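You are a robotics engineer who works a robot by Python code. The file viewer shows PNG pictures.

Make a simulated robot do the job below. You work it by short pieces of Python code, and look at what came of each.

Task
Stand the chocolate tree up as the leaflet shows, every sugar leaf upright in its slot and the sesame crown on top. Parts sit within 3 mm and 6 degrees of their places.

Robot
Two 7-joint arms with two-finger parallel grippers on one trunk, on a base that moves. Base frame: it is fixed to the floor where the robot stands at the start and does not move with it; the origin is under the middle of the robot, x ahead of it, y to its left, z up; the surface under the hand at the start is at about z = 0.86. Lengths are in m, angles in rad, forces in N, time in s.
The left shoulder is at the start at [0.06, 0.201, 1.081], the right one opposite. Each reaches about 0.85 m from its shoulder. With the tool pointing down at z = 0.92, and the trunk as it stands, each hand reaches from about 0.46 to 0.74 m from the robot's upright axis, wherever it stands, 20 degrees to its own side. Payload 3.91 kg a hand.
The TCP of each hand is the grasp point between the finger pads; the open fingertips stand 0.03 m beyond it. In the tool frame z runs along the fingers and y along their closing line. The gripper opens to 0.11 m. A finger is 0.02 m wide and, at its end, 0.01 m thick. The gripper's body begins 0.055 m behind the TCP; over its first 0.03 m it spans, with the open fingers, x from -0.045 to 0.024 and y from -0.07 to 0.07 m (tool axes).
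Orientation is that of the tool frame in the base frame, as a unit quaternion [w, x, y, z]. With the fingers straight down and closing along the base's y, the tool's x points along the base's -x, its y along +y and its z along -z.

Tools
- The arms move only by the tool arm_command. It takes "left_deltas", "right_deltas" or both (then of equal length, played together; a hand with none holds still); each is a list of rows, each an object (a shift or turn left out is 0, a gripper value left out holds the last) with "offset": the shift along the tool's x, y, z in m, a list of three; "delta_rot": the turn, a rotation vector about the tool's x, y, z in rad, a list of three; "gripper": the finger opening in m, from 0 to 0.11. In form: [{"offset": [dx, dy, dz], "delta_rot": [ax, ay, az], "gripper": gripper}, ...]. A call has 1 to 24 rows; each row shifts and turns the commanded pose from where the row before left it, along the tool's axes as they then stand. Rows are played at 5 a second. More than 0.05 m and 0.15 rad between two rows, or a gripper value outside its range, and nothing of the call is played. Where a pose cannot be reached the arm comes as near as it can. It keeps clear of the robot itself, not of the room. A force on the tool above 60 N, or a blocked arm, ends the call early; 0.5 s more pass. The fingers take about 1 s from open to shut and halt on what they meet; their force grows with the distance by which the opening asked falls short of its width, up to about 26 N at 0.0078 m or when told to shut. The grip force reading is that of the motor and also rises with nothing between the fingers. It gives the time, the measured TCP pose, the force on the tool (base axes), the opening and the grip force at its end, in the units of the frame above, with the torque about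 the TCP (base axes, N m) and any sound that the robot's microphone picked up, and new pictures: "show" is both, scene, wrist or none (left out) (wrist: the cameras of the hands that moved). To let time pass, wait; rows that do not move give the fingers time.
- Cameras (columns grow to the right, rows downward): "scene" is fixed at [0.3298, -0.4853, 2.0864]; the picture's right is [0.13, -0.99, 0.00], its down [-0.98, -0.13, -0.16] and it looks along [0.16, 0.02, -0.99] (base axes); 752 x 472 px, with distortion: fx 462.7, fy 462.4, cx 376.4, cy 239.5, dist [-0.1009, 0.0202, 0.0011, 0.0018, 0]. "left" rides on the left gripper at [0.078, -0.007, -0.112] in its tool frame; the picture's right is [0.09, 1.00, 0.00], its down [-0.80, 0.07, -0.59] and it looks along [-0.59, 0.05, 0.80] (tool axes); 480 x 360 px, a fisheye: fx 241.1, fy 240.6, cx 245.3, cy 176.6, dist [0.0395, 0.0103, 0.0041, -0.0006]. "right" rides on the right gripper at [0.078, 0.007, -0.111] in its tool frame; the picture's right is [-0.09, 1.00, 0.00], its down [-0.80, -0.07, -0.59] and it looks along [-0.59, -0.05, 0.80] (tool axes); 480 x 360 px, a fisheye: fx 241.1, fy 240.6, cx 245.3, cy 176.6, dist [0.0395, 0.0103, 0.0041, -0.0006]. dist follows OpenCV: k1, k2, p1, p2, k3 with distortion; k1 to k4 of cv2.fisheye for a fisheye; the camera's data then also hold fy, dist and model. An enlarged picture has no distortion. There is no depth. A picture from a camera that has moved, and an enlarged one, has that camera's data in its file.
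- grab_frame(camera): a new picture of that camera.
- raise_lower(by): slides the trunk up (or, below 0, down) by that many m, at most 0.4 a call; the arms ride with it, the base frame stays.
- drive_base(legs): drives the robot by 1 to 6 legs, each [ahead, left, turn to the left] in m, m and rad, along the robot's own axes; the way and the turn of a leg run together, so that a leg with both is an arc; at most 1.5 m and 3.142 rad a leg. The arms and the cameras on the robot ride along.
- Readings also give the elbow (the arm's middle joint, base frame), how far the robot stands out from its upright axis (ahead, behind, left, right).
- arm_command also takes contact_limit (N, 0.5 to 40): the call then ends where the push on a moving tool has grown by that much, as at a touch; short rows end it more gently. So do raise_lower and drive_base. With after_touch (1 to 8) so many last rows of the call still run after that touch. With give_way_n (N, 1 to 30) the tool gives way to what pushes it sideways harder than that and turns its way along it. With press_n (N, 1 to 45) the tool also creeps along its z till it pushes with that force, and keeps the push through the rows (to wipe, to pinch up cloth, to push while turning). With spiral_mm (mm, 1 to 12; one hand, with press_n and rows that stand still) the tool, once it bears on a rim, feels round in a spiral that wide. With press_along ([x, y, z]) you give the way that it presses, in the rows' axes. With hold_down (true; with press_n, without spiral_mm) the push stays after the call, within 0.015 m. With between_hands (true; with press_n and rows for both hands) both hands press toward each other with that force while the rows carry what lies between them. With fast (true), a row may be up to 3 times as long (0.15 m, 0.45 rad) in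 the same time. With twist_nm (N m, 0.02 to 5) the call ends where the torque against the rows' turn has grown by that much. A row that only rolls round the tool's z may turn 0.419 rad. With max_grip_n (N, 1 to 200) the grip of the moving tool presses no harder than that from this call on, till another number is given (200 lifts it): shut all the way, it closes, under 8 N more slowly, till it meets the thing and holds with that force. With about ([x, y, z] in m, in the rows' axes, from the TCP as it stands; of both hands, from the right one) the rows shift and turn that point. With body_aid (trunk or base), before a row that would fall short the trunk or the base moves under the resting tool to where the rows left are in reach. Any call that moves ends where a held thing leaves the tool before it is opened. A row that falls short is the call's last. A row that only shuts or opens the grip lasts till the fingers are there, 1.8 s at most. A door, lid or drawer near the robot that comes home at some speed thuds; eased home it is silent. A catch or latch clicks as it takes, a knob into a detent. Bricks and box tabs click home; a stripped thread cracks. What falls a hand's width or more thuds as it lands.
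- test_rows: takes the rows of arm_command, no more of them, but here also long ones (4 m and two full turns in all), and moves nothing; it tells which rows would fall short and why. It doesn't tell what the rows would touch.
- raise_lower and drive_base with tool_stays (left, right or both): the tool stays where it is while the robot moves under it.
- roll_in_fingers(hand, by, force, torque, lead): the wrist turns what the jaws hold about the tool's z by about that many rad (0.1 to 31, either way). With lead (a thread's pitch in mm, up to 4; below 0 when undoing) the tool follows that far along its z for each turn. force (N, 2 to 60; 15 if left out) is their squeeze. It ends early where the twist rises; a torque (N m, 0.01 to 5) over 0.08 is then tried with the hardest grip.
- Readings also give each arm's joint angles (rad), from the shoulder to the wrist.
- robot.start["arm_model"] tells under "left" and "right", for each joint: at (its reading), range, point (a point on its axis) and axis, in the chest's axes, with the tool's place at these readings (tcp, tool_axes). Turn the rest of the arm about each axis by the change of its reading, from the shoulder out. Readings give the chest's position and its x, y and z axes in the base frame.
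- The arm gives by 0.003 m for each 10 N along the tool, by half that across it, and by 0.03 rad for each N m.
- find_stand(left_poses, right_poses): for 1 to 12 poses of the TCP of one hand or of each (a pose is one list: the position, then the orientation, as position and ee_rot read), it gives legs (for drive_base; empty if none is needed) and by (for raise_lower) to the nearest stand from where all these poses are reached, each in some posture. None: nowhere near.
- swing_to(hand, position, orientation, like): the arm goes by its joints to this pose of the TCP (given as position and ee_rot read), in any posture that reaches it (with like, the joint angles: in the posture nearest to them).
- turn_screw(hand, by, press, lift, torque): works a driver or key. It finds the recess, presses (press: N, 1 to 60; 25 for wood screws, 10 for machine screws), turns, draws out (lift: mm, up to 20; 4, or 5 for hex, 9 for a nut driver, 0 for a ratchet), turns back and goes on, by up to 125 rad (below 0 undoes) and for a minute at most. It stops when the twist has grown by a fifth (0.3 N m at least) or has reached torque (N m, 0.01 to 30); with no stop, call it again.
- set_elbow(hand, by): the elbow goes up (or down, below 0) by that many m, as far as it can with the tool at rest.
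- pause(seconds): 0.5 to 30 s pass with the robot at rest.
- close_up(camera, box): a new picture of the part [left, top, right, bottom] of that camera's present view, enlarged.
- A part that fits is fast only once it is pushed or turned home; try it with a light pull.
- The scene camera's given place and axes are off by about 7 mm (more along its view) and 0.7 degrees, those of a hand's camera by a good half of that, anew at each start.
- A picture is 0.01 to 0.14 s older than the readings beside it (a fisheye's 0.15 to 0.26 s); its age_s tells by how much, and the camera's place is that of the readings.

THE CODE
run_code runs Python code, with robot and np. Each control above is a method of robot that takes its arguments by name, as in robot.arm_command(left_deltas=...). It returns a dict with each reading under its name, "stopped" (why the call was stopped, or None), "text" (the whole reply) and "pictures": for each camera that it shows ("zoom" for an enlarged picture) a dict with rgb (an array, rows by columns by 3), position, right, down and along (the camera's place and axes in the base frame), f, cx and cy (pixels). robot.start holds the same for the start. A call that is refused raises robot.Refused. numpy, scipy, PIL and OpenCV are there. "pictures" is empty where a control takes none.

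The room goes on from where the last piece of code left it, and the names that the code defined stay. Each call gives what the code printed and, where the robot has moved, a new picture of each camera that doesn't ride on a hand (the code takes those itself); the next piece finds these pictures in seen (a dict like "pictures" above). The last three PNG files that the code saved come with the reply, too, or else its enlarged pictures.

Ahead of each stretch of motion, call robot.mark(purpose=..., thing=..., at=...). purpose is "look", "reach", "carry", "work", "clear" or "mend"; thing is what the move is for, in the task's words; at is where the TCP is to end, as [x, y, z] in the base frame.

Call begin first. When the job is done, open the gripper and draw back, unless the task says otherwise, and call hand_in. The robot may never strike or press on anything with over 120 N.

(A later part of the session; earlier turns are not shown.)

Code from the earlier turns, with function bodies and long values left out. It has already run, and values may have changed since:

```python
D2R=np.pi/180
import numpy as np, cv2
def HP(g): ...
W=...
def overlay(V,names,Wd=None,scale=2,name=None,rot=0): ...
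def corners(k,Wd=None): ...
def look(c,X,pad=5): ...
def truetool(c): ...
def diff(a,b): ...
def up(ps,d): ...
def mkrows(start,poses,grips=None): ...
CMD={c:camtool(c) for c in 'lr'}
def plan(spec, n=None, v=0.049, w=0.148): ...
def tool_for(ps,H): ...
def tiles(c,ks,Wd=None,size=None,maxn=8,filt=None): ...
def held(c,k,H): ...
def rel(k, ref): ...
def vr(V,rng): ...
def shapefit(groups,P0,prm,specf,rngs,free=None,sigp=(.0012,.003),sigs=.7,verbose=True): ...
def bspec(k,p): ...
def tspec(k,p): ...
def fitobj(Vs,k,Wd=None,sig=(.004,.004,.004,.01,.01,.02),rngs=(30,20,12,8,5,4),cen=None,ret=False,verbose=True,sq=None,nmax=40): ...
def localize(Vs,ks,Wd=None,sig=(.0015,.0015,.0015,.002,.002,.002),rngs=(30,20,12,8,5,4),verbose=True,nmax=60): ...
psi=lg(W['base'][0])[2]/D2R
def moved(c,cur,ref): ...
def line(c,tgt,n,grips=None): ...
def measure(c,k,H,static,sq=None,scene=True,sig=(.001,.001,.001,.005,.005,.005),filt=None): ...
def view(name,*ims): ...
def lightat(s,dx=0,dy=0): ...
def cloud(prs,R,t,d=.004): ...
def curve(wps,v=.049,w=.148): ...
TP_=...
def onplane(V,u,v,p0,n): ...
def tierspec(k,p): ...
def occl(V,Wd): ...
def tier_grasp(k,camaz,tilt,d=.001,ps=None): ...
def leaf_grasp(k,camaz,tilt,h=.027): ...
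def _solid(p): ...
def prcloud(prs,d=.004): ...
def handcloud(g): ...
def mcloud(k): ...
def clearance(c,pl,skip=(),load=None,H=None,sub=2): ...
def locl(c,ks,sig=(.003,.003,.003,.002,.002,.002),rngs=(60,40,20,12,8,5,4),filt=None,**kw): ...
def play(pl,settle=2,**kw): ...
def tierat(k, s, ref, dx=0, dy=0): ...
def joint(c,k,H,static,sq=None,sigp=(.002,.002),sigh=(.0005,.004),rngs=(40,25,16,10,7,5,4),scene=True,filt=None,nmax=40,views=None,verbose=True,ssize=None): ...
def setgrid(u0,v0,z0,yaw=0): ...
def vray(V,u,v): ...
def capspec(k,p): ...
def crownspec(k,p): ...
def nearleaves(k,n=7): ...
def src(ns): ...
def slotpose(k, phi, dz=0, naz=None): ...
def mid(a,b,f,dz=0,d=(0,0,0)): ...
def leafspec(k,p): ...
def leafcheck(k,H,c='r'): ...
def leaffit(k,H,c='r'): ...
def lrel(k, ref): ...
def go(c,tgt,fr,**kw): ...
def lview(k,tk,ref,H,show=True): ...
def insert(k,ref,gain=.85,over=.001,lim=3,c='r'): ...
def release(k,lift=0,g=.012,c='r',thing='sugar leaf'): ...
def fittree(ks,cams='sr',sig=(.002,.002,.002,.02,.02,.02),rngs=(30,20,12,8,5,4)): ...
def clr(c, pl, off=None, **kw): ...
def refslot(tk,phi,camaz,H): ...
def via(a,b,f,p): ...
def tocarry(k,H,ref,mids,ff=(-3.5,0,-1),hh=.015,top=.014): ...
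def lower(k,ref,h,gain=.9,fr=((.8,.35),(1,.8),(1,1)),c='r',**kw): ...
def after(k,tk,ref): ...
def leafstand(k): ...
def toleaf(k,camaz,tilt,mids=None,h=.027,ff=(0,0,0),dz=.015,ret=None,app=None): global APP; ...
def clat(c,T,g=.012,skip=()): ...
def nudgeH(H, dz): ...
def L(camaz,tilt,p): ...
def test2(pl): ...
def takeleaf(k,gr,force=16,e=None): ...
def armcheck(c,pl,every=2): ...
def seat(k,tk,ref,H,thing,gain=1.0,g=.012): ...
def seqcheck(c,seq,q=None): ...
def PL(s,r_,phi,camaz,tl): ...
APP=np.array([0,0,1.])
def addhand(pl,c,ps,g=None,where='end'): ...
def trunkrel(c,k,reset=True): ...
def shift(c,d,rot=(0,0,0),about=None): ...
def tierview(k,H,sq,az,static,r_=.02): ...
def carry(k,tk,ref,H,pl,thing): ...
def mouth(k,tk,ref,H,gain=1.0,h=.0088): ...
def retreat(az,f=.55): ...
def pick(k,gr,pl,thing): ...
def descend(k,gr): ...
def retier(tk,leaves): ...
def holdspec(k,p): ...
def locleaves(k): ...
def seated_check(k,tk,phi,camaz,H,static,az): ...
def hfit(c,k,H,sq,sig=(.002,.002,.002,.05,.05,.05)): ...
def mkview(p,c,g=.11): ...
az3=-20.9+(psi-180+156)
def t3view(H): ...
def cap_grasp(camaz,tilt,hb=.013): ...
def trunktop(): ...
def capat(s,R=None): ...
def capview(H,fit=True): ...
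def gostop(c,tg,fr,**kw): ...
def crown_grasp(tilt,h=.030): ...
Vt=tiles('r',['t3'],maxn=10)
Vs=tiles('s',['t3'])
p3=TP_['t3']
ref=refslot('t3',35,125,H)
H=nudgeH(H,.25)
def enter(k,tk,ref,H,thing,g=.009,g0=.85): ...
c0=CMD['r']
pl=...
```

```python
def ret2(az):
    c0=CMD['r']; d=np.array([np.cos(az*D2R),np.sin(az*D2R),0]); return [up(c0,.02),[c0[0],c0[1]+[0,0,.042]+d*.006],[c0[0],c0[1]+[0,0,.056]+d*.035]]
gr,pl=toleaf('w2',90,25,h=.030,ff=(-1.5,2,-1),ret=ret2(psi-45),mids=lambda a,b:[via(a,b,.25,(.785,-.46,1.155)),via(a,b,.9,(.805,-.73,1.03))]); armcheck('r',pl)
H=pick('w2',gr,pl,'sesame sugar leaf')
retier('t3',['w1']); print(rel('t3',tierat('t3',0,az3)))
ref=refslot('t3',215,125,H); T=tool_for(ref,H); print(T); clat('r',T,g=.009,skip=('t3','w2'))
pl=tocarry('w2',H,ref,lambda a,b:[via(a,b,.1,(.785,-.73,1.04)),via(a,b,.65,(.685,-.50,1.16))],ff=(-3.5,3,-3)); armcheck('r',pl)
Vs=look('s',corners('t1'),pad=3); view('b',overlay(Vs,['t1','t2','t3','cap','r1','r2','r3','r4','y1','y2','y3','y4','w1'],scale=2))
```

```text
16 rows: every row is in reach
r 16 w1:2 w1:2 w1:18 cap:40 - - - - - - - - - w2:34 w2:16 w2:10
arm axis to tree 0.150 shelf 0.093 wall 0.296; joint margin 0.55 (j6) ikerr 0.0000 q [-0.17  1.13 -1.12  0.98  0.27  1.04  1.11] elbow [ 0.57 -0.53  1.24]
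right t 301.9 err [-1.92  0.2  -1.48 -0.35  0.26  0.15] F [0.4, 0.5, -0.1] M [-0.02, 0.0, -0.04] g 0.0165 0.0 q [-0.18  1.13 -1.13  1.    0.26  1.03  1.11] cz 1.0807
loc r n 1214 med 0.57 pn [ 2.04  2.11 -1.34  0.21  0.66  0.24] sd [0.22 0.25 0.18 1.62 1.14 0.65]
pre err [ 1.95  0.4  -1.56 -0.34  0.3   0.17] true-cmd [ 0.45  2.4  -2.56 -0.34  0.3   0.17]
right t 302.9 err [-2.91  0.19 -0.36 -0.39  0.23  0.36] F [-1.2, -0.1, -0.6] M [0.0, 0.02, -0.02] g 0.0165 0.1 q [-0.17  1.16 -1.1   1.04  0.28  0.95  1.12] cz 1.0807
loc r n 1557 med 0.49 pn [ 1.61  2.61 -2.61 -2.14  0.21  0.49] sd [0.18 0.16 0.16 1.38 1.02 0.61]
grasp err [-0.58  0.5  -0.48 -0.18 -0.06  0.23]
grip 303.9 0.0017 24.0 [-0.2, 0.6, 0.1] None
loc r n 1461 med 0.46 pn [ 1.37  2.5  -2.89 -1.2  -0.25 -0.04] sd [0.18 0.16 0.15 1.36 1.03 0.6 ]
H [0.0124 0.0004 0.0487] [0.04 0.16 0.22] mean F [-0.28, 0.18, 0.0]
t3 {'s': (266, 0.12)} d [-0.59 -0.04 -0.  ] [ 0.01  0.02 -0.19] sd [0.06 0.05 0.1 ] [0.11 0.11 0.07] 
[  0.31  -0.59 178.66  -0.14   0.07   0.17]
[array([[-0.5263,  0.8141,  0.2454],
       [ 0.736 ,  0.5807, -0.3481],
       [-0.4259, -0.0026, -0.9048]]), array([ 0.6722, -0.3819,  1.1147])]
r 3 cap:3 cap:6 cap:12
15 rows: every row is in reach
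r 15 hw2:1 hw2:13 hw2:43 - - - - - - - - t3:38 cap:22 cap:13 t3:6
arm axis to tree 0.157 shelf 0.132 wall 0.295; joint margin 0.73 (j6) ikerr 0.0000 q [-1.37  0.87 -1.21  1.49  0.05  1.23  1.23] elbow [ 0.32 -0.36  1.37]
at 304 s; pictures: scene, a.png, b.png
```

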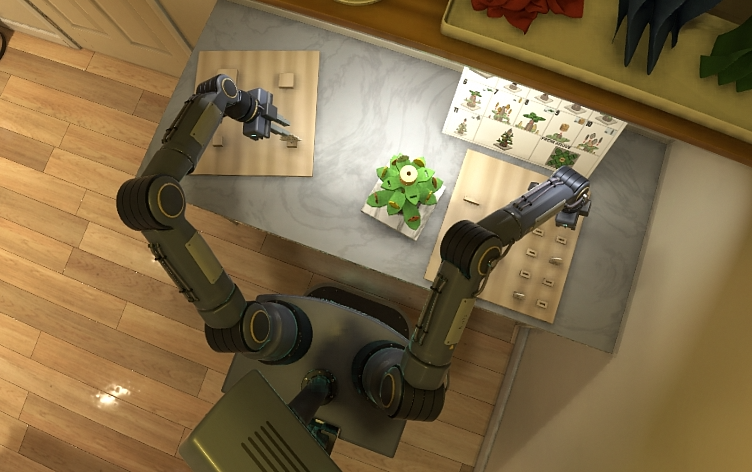

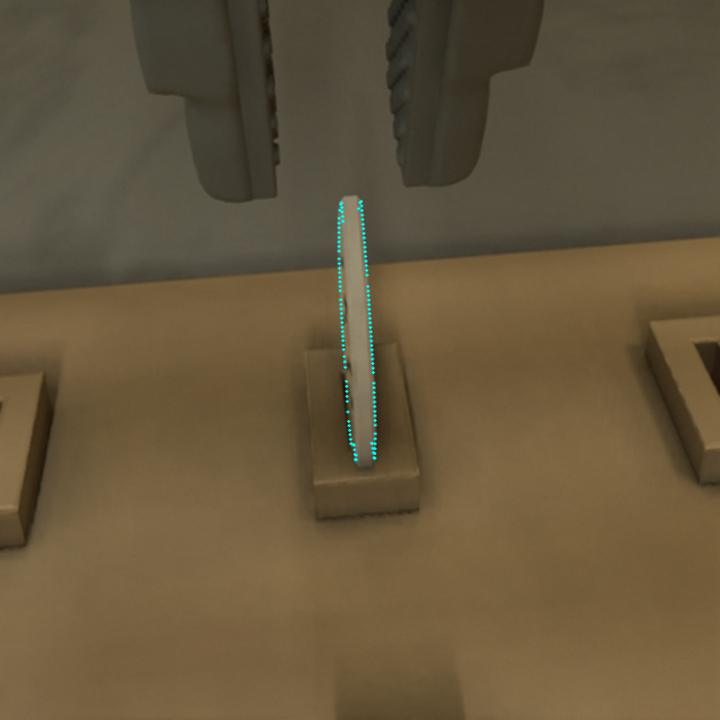

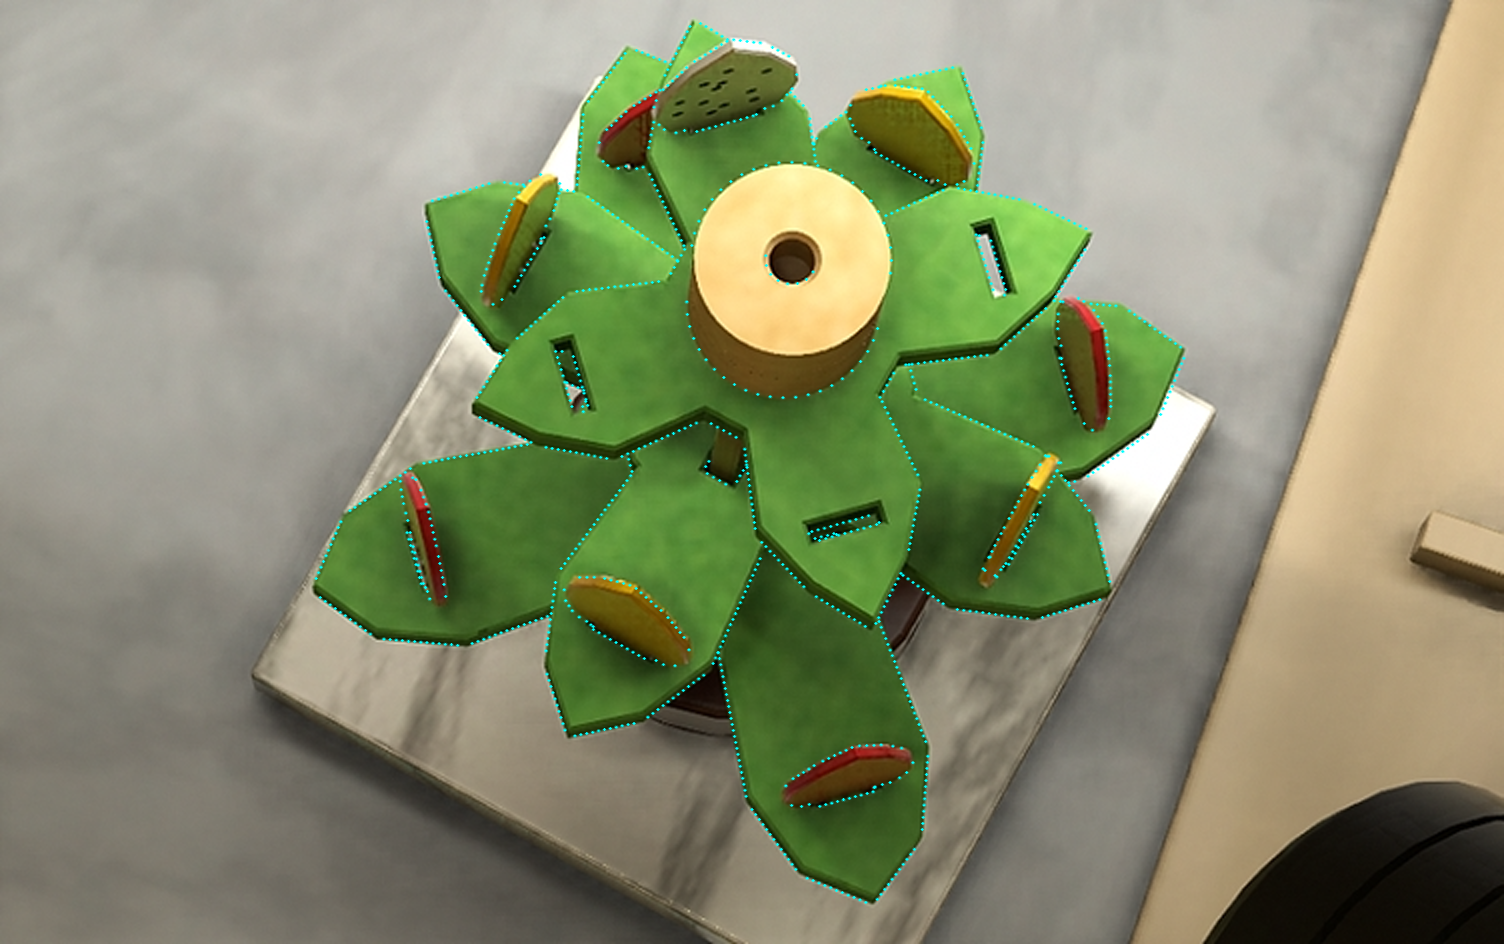

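```python
H=carry('w2','t3',ref,H,pl,'sesame sugar leaf')
```

```text
right t 308.4 err [-0.5  -2.04 -2.62 -0.42  0.33  0.06] F [-0.4, -0.8, -1.0] M [0.02, 0.01, 0.01] g 0.0021 16.1 q [-1.38  0.9  -1.25  1.5   0.09  1.22  1.19] cz 1.0811
loc r n 634 med 0.24 pn [-0.19  2.03 -0.73 -0.11  0.57  0.39] sd [0.21 0.23 0.26 1.47 1.33 0.89]
across shift -0.16
loc r n 673 med 0.25 pn [-0.18  2.11 -0.78 -0.73  0.74  0.5 ] sd [0.21 0.24 0.26 1.48 1.32 0.9 ]
rel [-4.11 -0.58 14.94  0.57  0.16  0.09] [0.5  0.14 0.22]
true-cmd [-0.44  0.32 -3.09 -0.46  0.37  0.09]
at 308 s; pictures: scene, a.png
```

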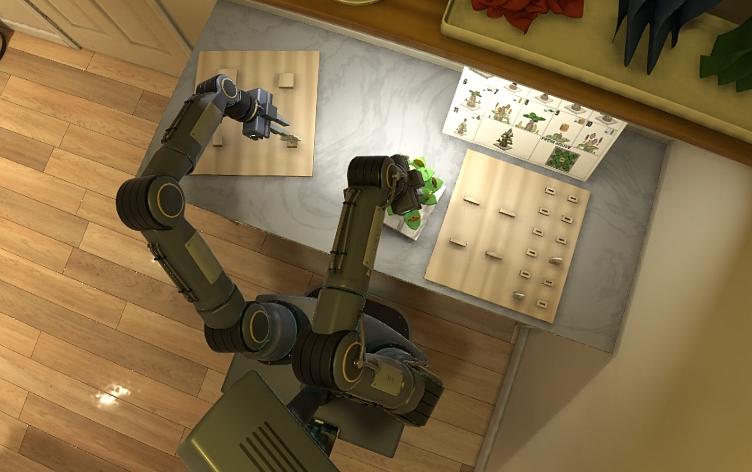

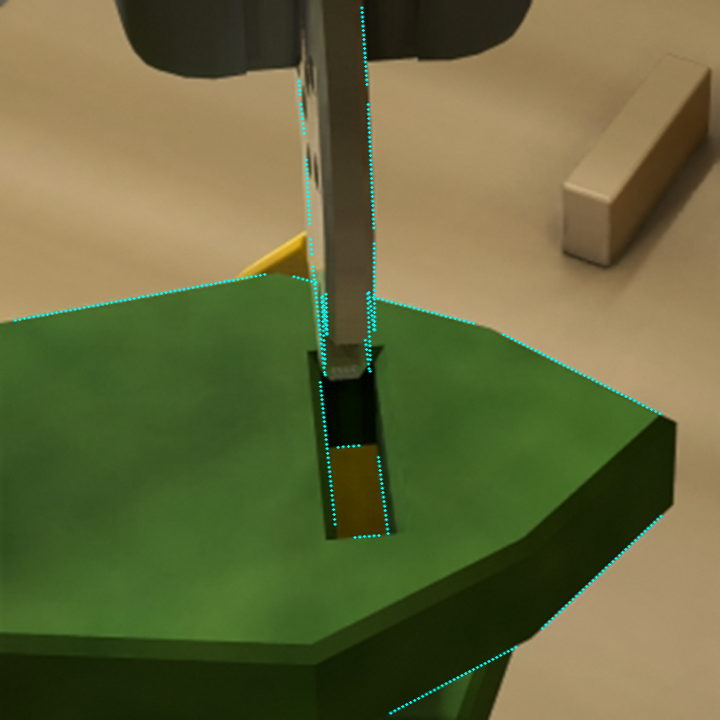

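```python
H=nudgeH(H,.1); held('r','w2',H)
print(enter('w2','t3',ref,H,'sesame sugar leaf',g0=.8))
```

```text
right t 309.5 err [-2.32  1.21 -1.69 -0.59  0.15  0.15] F [0.6, -0.7, -0.7] M [0.0, -0.02, 0.02] g 0.0021 16.2 q [-1.4   0.91 -1.26  1.52  0.11  1.2   1.2 ] cz 1.0812
loc r n 641 med 0.28 pn [-0.1   0.98 -1.57  0.47 -0.19  0.24] sd [0.2  0.23 0.27 1.46 1.29 0.92]
rel [ 1.75 -0.11  9.51  0.1   0.28  0.11] [0.42 0.04 0.13]
right t 310.4 err [-1.53  2.32 -3.08 -0.25  0.27  0.28] F [-0.4, 0.0, 0.2] M [0.0, 0.0, -0.05] g 0.0021 15.8 q [-1.4   0.91 -1.26  1.53  0.11  1.2   1.19] cz 1.0812
loc r n 660 med 0.29 pn [-1.   -0.36 -0.15 -1.1   0.81  0.42] sd [0.2  0.22 0.27 1.46 1.29 0.91]
rel [ 0.25  0.31  7.68  0.04 -0.19  0.18] [0.38 0.04 0.14]
right t 311.8 err [-3.74 -0.85 -2.66 -0.16  0.32  0.37] F [0.4, 0.0, 0.5] M [-0.01, -0.01, 0.01] g 0.0021 16.4 q [-1.4   0.92 -1.25  1.55  0.12  1.18  1.19] cz 1.0812
loc r n 613 med 0.32 pn [ 0.57  2.68 -1.11 -1.27  2.1   2.11] sd [0.18 0.21 0.26 1.43 1.26 0.91]
rel [ 0.49  0.56 -0.24  0.08 -0.21  0.25] [-0.32  0.63  0.12]
released 312.6 0.0081 [0.0, 0.7, -0.3] None
loc r n 602 med 0.31 pn [-0.01  2.51 -0.72 -1.67  1.18  1.62] sd [0.18 0.21 0.26 1.44 1.24 0.91]
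stands [ 0.06  0.7  -0.04  0.33  0.35 -0.18] [ 0.45 -0.66 -0.34]
True
at 313 s; pictures: scene, a.png
```

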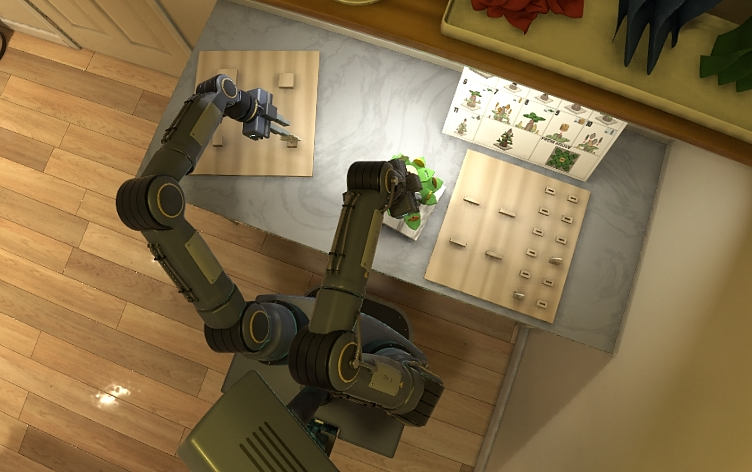

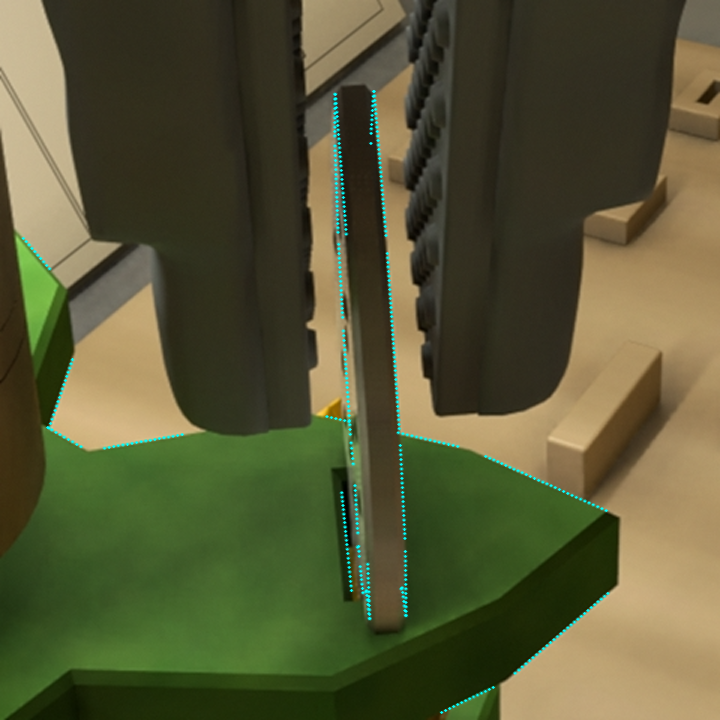

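```python
def toleaf(k,camaz,tilt,mids=None,h=.027,ff=(0,0,0),dz=.015,ret=None,app=None):
    global APP
    gr=leaf_grasp(k,camaz,tilt,h); grc=[gr[0],gr[1]-np.array(ff)/1e3]; a=ret
    APP=np.array([0,0,1.]); pre=[grc[0],grc[1]+APP*.032]; b=[grc[0],grc[1]+APP*.06]
    pl=plan({'r':(a+mids(a[-1],b)+[b,pre],.016,(.3,.6))}); P=pl['r'][1]; G=np.array([.0125]+[.0125]*2+[.016]*(len(P)-3)); G[3:]=.016
    pl={'r':(mkrows(CMD['r'],P,G),P,G)}; test2(pl); clr('r',pl,off=ff); return gr,pl
gr,pl=toleaf('w3',270,25,h=.030,ff=(-1,-1.5,-1),ret=ret2(psi-45),mids=lambda a,b:[L(165,18,(.69,-.52,1.15)),L(215,14,(.69,-.64,1.09)),L(258,21,(.689,-.765,1.02))]); armcheck('r',pl)
```

```text
r 24 every row is in reach
r 24 cap:2 w2:4 w2:21 cap:46 - - - - - - - - - - - - - - - - w3:55 w3:34 w3:16 w3:10
arm axis to tree 0.154 shelf 0.187 wall 0.137; joint margin 0.51 (j6) ikerr 0.0000 q [ 0.43  0.77 -0.46  1.06  0.38  1.44 -2.42] elbow [ 0.48 -0.7   1.28]
at 313 s; pictures: scene
```

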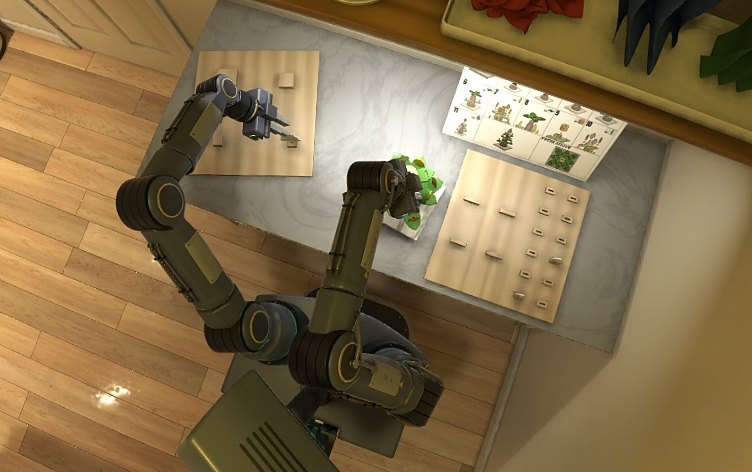

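```python
H=pick('w3',gr,pl,'sesame sugar leaf')
retier('t3',['w1','w2']); print(rel('t3',tierat('t3',0,az3)))
ref=refslot('t3',125,215,H); T=tool_for(ref,H); print(T); clat('r',T,g=.009,skip=('t3','w3'))
pl=tocarry('w3',H,ref,lambda a,b:[via(a,b,.12,(.683,-.73,1.04)),via(a,b,.65,(.645,-.48,1.18)),via(a,b,.95,(.65,-.36,1.183))],ff=(-4.5,.5,-1.5)); armcheck('r',pl)
Vs=look('s',corners('t1'),pad=3); view('b',overlay(Vs,['t1','t2','t3','cap','r1','r2','r3','r4','y1','y2','y3','y4','w1','w2'],scale=2))
```

```text
right t 318.4 err [-2.5  -0.9  -1.24 -0.14  0.19  0.21] F [0.3, -1.2, 1.1] M [0.0, 0.02, -0.03] g 0.0157 0.0 q [ 0.39  0.77 -0.52  1.08  0.41  1.44 -2.44] cz 1.0802
loc r n 914 med 0.73 pn [ 2.19 -0.89 -2.14 -0.9  -0.51  0.74] sd [0.23 0.29 0.36 1.95 1.09 0.86]
pre err [ 0.29 -0.42 -2.2  -0.19  0.16  0.26] true-cmd [-0.71 -1.92 -3.2  -0.19  0.16  0.26]
right t 320.0 err [-3.    0.28 -0.69 -0.35  0.42  0.55] F [-0.5, 0.7, 0.6] M [-0.01, -0.03, 0.01] g 0.0157 0.2 q [ 0.41  0.81 -0.5   1.1   0.42  1.38 -2.46] cz 1.0802
loc r n 1082 med 0.70 pn [ 2.19 -1.24 -2.25 -1.08  0.22 -0.66] sd [0.19 0.21 0.3  1.77 0.92 0.81]
grasp err [-0.26  0.64 -0.47 -0.22  0.27  0.26]
grip 321.0 0.002 25.2 [0.2, -1.0, 0.0] None
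loc r n 855 med 0.70 pn [ 1.92 -2.5  -1.09 -1.28  0.11  0.59] sd [0.22 0.2  0.28 1.73 1.02 0.83]
H [ 0.0135 -0.0003  0.0485] [-0.02 -0.05  0.24] mean F [-0.12, 0.01, 0.0]
t3 {'s': (256, 0.13)} d [-0.49 -0.3  -0.  ] [0.   0.01 0.02] sd [0.06 0.05 0.1 ] [0.11 0.11 0.07] 
[ -0.13  -0.98 178.66  -0.13   0.08   0.19]
[array([[-0.7388, -0.5809,  0.3416],
       [-0.5276,  0.814 ,  0.2431],
       [-0.4193, -0.0006, -0.9078]]), array([ 0.6804, -0.3332,  1.1149])]
r 3 cap:3 cap:6 cap:12
17 rows: every row is in reach
r 17 hw3:1 hw3:13 hw3:42 - - - - - - - - w2:40 w2:28 w2:33 cap:22 cap:13 t3:6
arm axis to tree 0.151 shelf 0.224 wall 0.136; joint margin 0.55 (j6) ikerr 0.0000 q [-0.79  0.41 -0.3   1.64 -0.17  0.86 -0.06] elbow [ 0.36 -0.55  1.4 ]
at 321 s; pictures: scene, a.png, b.png
```

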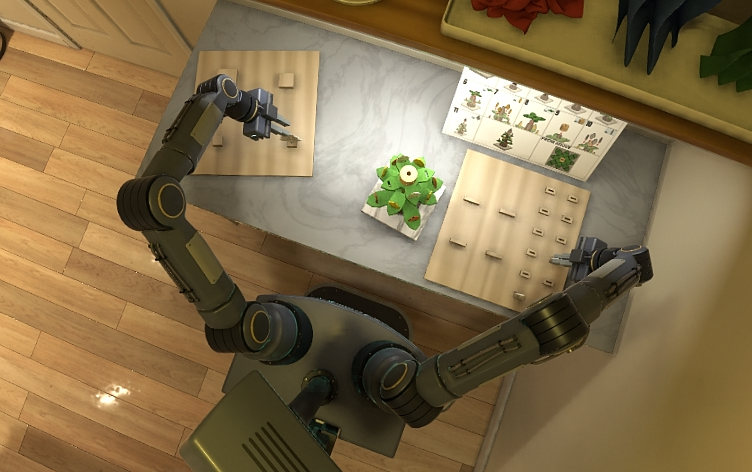

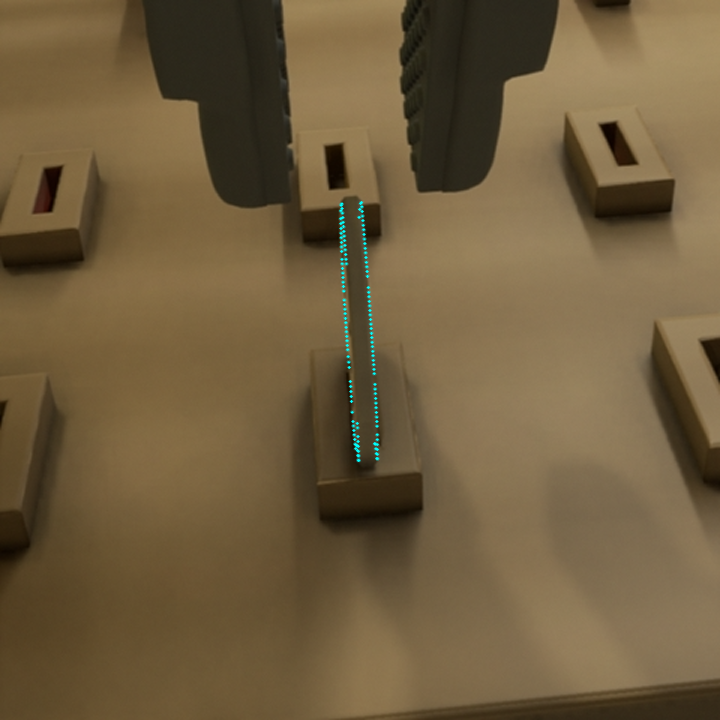

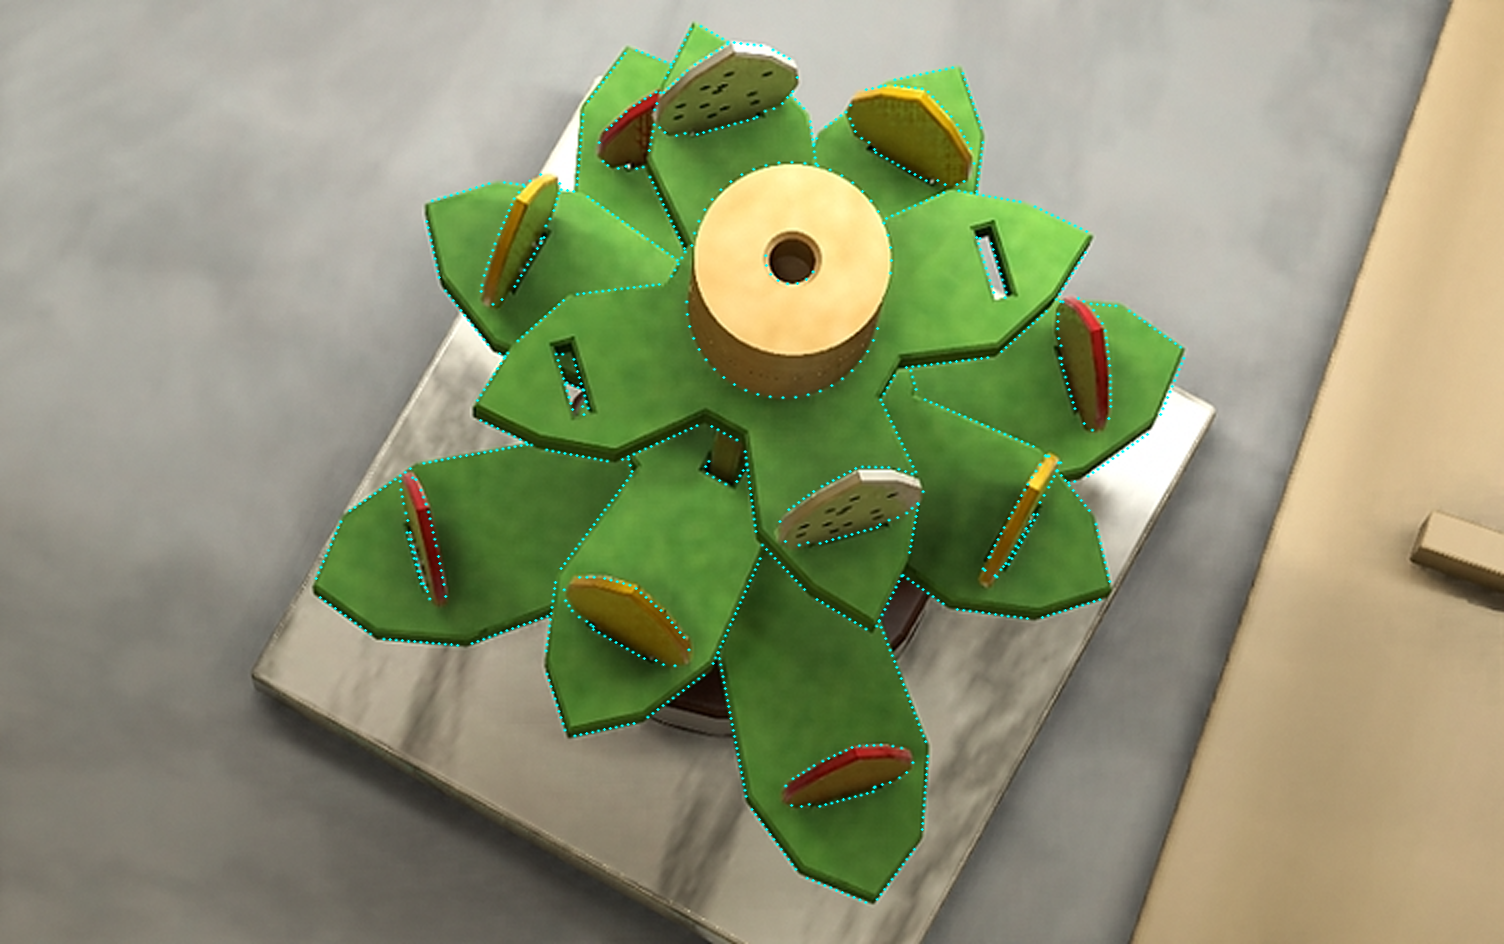

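```python
H=carry('w3','t3',ref,H,pl,'sesame sugar leaf')
```

```text
right t 326.1 err [-5.47 -0.58 -2.02 -0.11  0.35  0.32] F [-0.1, -0.7, -0.4] M [-0.03, 0.03, -0.01] g 0.0018 16.3 q [-0.84  0.4  -0.35  1.66 -0.14  0.84 -0.08] cz 1.0805
loc r n 625 med 0.26 pn [ 0.56 -0.89 -1.14 -0.89 -0.73  0.09] sd [0.16 0.25 0.26 1.31 1.32 0.86]
across shift -0.02
loc r n 626 med 0.31 pn [ 0.57 -0.78 -1.18 -1.3  -0.81 -0.3 ] sd [0.16 0.25 0.26 1.32 1.33 0.87]
rel [-1.84 -1.05 13.52  0.02  0.35  0.3 ] [ 0.16 -0.12 -0.05]
true-cmd [-5.09 -1.25 -2.92 -0.19  0.3   0.3 ]
at 326 s; pictures: scene, a.png
```

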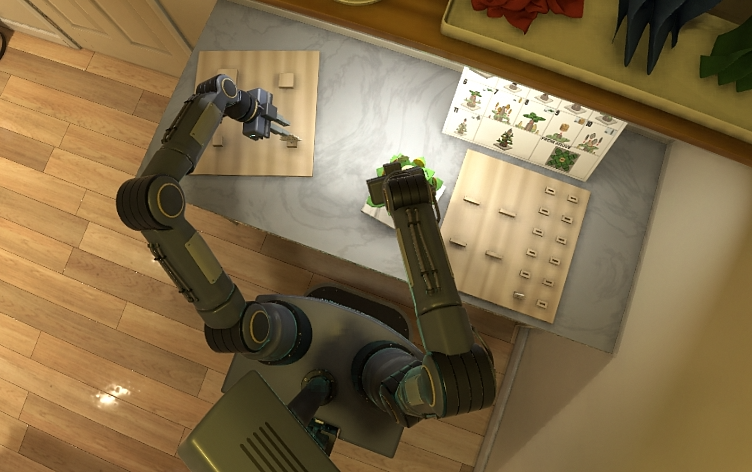

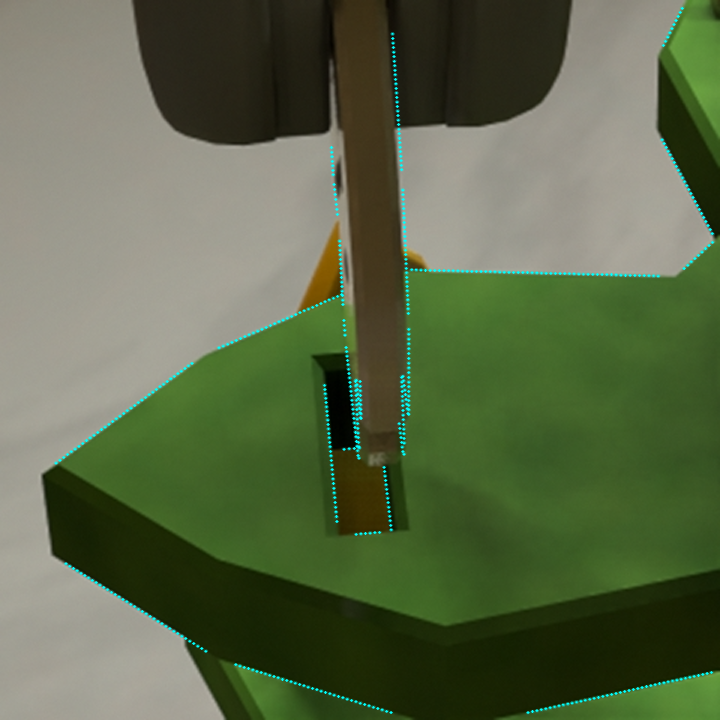

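```python
print(enter('w3','t3',ref,H,'sesame sugar leaf',g0=.8))
```

```text
right t 327.2 err [-4.9   0.39 -2.68 -0.28  0.44  0.5 ] F [-0.7, -1.3, -0.1] M [0.02, -0.02, 0.0] g 0.0018 16.5 q [-0.83  0.41 -0.35  1.66 -0.14  0.83 -0.08] cz 1.0805
loc r n 627 med 0.24 pn [ 1.73 -1.71 -0.65  0.02  1.44 -0.07] sd [0.15 0.24 0.26 1.3  1.31 0.84]
rel [ 0.78 -0.91  9.1   0.07  0.38  0.32] [ 0.2  -0.13 -0.06]
right t 328.1 err [-3.14  0.45 -2.53 -0.12  0.28  0.19] F [0.1, 0.4, -0.1] M [0.01, 0.0, 0.0] g 0.0018 16.1 q [-0.84  0.41 -0.36  1.68 -0.15  0.82 -0.06] cz 1.0805
loc r n 599 med 0.30 pn [-0.61 -1.18 -1.17 -1.87 -0.05 -0.08] sd [0.15 0.24 0.26 1.29 1.3  0.87]
rel [ 0.14  0.42  7.3  -0.08 -0.08 -0.19] [ 0.22 -0.13 -0.06]
right t 329.5 err [-4.68  1.33 -0.74 -0.28  0.12  0.07] F [0.8, -0.4, -0.1] M [-0.02, 0.0, -0.02] g 0.0018 15.9 q [-0.84  0.42 -0.36  1.7  -0.15  0.8  -0.06] cz 1.0805
loc r n 570 med 0.29 pn [ 0.44 -1.97 -2.39 -0.74  1.29 -0.24] sd [0.13 0.24 0.25 1.27 1.26 0.92]
rel [-0.33  0.44  0.9  -0.15 -0.04 -0.2 ] [ 0.21 -0.05 -0.06]
released 330.4 0.01 [0.0, 0.3, 0.8] None
loc r n 574 med 0.37 pn [ 0.92 -1.52 -1.56 -1.15  2.24  1.92] sd [0.13 0.23 0.24 1.27 1.25 0.91]
stands [-0.   -0.25 -0.03 -0.09 -0.54 -0.54] [ 0.56  0.2  -0.21]
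True
at 330 s; pictures: scene, a.png
```

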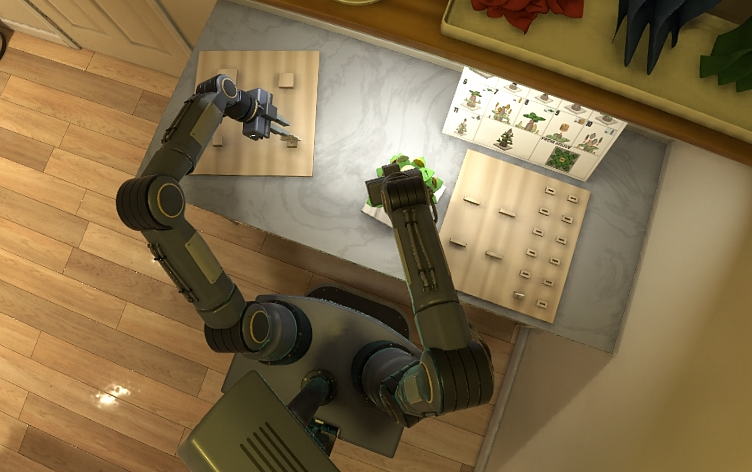

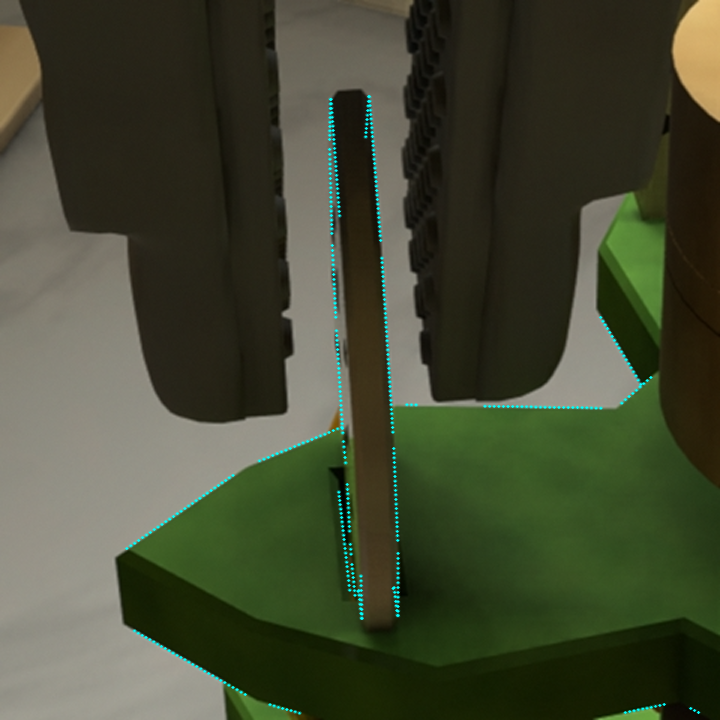

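```python
def toleaf(k,camaz,tilt,mids=None,h=.027,ff=(0,0,0),dz=.015,ret=None,app=None):
    global APP
    gr=leaf_grasp(k,camaz,tilt,h); grc=[gr[0],gr[1]-np.array(ff)/1e3]; a=ret
    APP=np.array([0,0,1.]); pre=[grc[0],grc[1]+APP*.032]; b=[grc[0],grc[1]+APP*.06]
    pl=plan({'r':(a+mids(a[-1],b)+[b,pre],.016,(.15,.6))}); test2(pl); clr('r',pl,off=ff); return gr,pl
gr,pl=toleaf('w4',270,25,h=.030,ff=(-.7,-1.2,-1.5),ret=ret2(psi+225),mids=lambda a,b:[via(a,b,.25,(.618,-.44,1.16)),via(a,b,.88,(.575,-.685,1.03))]); armcheck('r',pl)
```

```text
r 15 every row is in reach
r 15 w3:2 w3:2 cap:28 w2:35 w2:44 - - - - - - - w4:36 w4:16 w4:10
arm axis to tree 0.149 shelf 0.232 wall 0.201; joint margin 0.40 (j7) ikerr 0.0000 q [ 0.16  0.48 -0.75  1.7   0.41  1.18 -2.61] elbow [ 0.42 -0.65  1.35]
at 330 s; pictures: scene
```

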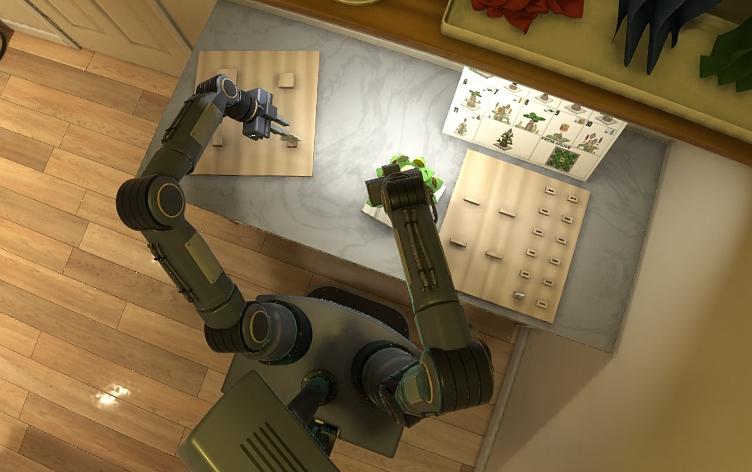

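```python
H=pick('w4',gr,pl,'sesame sugar leaf')
retier('t3',['w1','w2','w3']); print(rel('t3',tierat('t3',0,az3)))
ref=refslot('t3',305,215,H); T=tool_for(ref,H); print(T); clat('r',T,g=.009,skip=('t3','w4'))
pl=tocarry('w4',H,ref,lambda a,b:[via(a,b,.15,(.60,-.675,1.04)),via(a,b,.8,(.705,-.485,1.16))],ff=(-4,0,-2)); armcheck('r',pl)
Vs=look('s',corners('t1'),pad=3); view('b',overlay(Vs,['t1','t2','t3','cap','r1','r2','r3','r4','y1','y2','y3','y4','w1','w2','w3'],scale=2))
```

```text
right t 334.7 err [-2.62 -2.07 -0.05 -0.29  0.29  0.24] F [0.1, 0.4, -1.0] M [0.01, 0.02, 0.01] g 0.016 0.1 q [ 0.14  0.48 -0.77  1.7   0.4   1.18 -2.61] cz 1.0812
loc r n 1023 med 0.55 pn [ 1.68 -1.32 -2.96 -0.01 -0.88  0.1 ] sd [0.24 0.31 0.26 1.78 1.37 0.91]
pre err [-0.53 -2.27 -1.22 -0.29  0.24  0.24] true-cmd [-1.23 -3.47 -2.72 -0.29  0.24  0.24]
right t 335.8 err [-4.55 -1.76 -2.1  -0.37  0.09  0.57] F [0.0, 0.4, 0.2] M [0.04, 0.0, 0.0] g 0.016 0.1 q [ 0.18  0.55 -0.75  1.73  0.47  1.11 -2.69] cz 1.0806
loc r n 1460 med 0.71 pn [ 2.79 -0.17 -2.3   1.38  0.83  0.44] sd [0.18 0.21 0.21 1.47 1.25 0.81]
grasp err [-1.2   0.65 -1.72  0.   -0.11  0.35]
grip 336.9 0.0018 26.1 [-0.9, 0.3, 1.3] None
loc r n 990 med 0.58 pn [ 2.01 -2.42 -1.86 -0.4  -1.78  0.72] sd [0.18 0.2  0.22 1.44 1.26 0.85]
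H [0.0124 0.0008 0.0487] [ 0.17 -0.02  0.22] mean F None
t3 {'s': (246, 0.12)} d [0.05 0.5  0.  ] [ 0.01  0.01 -0.1 ] sd [0.06 0.05 0.1 ] [0.11 0.11 0.07] 
[ -0.15  -0.48 178.67  -0.13   0.09   0.09]
[array([[-0.7396, -0.5795,  0.3424],
       [-0.5261,  0.815 ,  0.243 ],
       [-0.4199, -0.0005, -0.9076]]), array([ 0.7307, -0.4051,  1.1146])]
r 3 cap:3 cap:6 cap:13
14 rows: every row is in reach
r 14 hw4:1 hw4:14 hw4:44 - - - - - - - t3:40 cap:25 cap:13 t3:6
arm axis to tree 0.153 shelf 0.181 wall 0.202; joint margin 0.35 (j7) ikerr 0.0000 q [-0.85  0.48 -0.69  1.54  0.16  0.9  -0.5 ] elbow [ 0.37 -0.52  1.4 ]
at 337 s; pictures: scene, a.png, b.png
```

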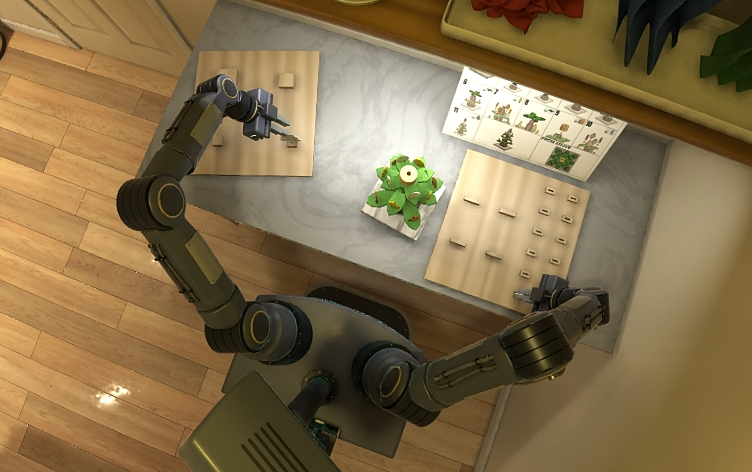

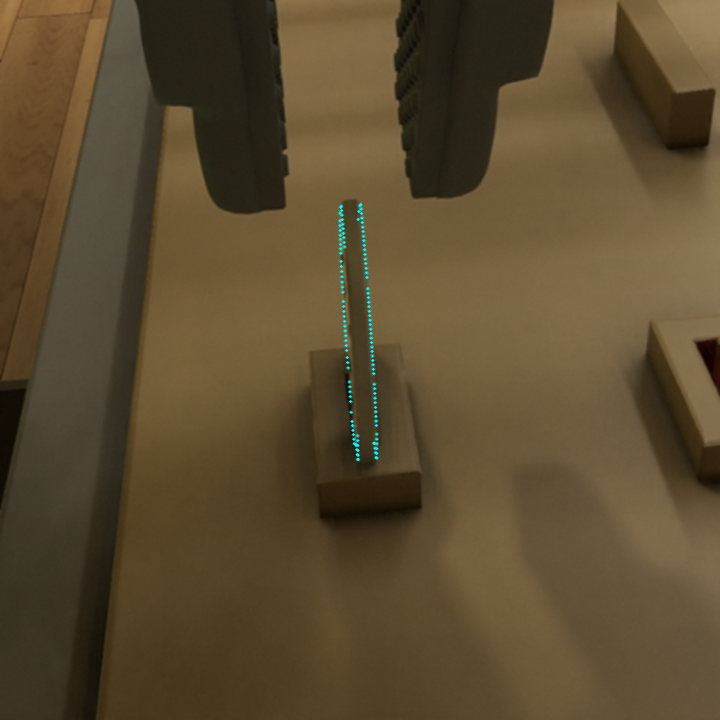

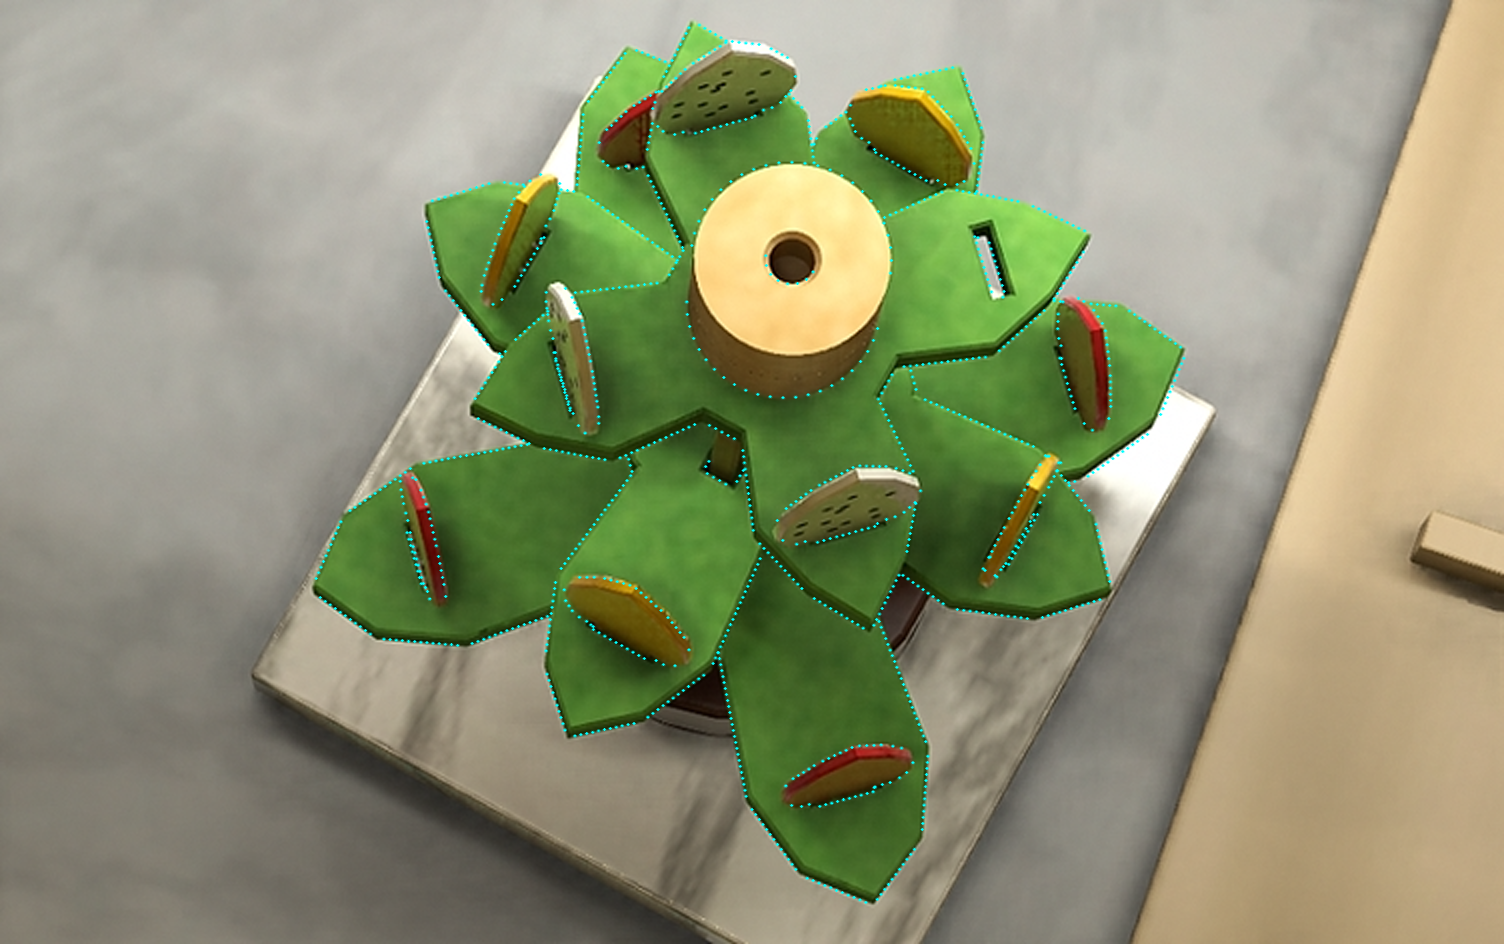

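```python
H=carry('w4','t3',ref,H,pl,'sesame sugar leaf')
```

```text
right t 340.7 err [-4.08  0.07 -3.1  -0.23  0.1   0.41] F [0.7, 0.7, 0.8] M [-0.01, 0.01, -0.05] g 0.0022 16.0 q [-0.93  0.5  -0.8   1.56  0.23  0.9  -0.55] cz 1.0809
loc r n 562 med 0.46 pn [ 1.18 -1.19 -1.39 -0.15  1.12  0.08] sd [0.23 0.2  0.27 1.32 1.49 0.86]
across shift -0.01
loc r n 563 med 0.37 pn [ 1.18 -1.09 -1.35 -0.49  1.6  -0.55] sd [0.23 0.2  0.27 1.31 1.5  0.86]
rel [-0.18 -1.2  12.59 -0.1   0.31  0.38] [0.48 0.1  0.19]
true-cmd [-3.24 -0.88 -4.36 -0.26  0.19  0.38]
at 341 s; pictures: scene, a.png
```

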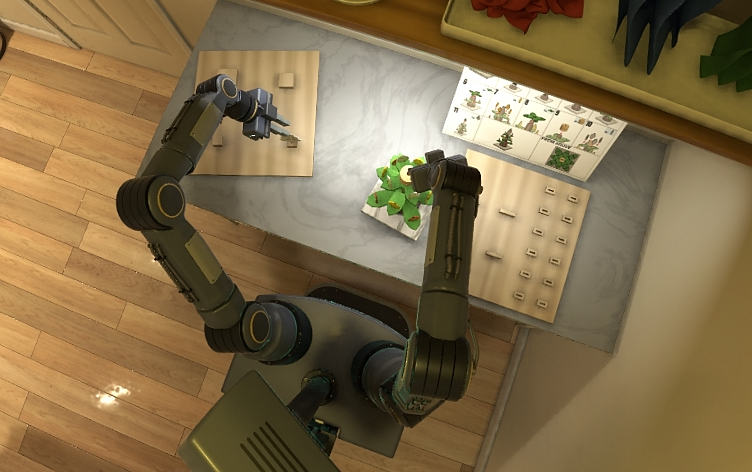

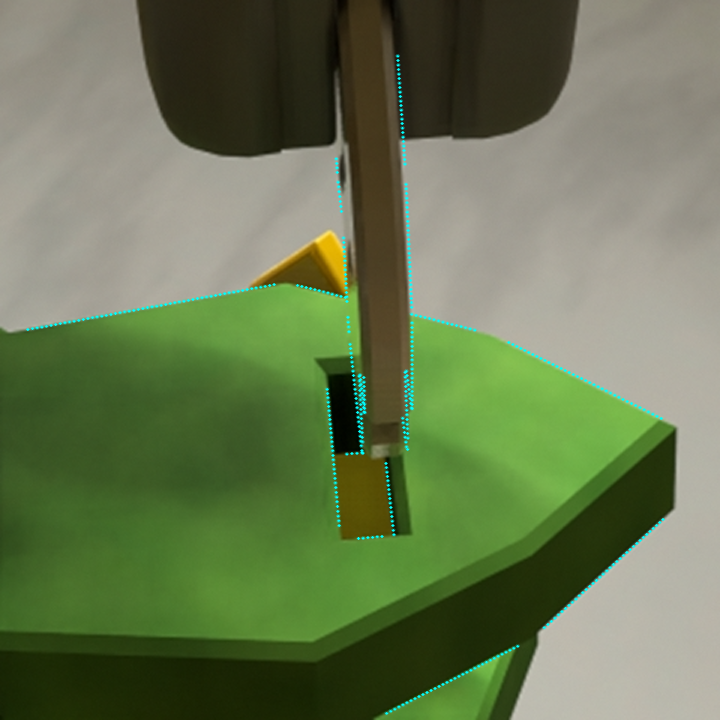

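```python
print(enter('w4','t3',ref,H,'sesame sugar leaf',g0=.85))
```

```text
right t 341.8 err [-3.76 -0.78 -2.97 -0.44  0.11  0.65] F [-0.2, 0.7, -0.2] M [0.01, -0.02, -0.03] g 0.0022 16.3 q [-0.93  0.5  -0.79  1.57  0.23  0.89 -0.55] cz 1.0809
loc r n 566 med 0.36 pn [ 0.37 -0.3  -0.36  0.23  1.86 -0.59] sd [0.22 0.2  0.27 1.31 1.51 0.87]
rel [-0.58  0.04 10.52 -0.17  0.24  0.38] [0.49 0.1  0.19]
right t 342.7 err [-3.89  1.28 -3.76 -0.54 -0.1   0.35] F [-1.1, 0.4, -0.3] M [-0.03, -0.04, 0.0] g 0.0022 16.1 q [-0.93  0.5  -0.79  1.58  0.24  0.87 -0.55] cz 1.0809
loc r n 528 med 0.43 pn [ 0.08 -1.9  -0.38  0.51  1.35  0.03] sd [0.21 0.19 0.27 1.27 1.47 0.86]
rel [ 0.03  0.46  6.89 -0.27 -0.06 -0.1 ] [0.48 0.09 0.19]
right t 344.1 err [-3.45 -0.27 -3.67 -0.2   0.05  0.32] F [0.2, 0.7, 1.2] M [-0.02, 0.03, -0.02] g 0.0022 16.0 q [-0.91  0.51 -0.78  1.59  0.25  0.86 -0.56] cz 1.0809
loc r n 543 med 0.40 pn [-0.07 -0.44 -0.38  0.36  0.92 -1.32] sd [0.2  0.17 0.26 1.22 1.44 0.86]
rel [ 0.27 -0.03  0.53  0.23 -0.11 -0.15] [-0.54  0.31  0.19]
released 344.9 0.0098 [0.3, -0.4, 0.3] None
loc r n 514 med 0.41 pn [-0.21 -0.88 -0.7   0.77  1.44 -1.04] sd [0.2  0.17 0.25 1.2  1.44 0.87]
stands [-0.08 -0.34 -0.05  0.06 -0.41 -0.33] [ 0.27 -0.69 -0.36]
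True
at 345 s; pictures: scene, a.png
```

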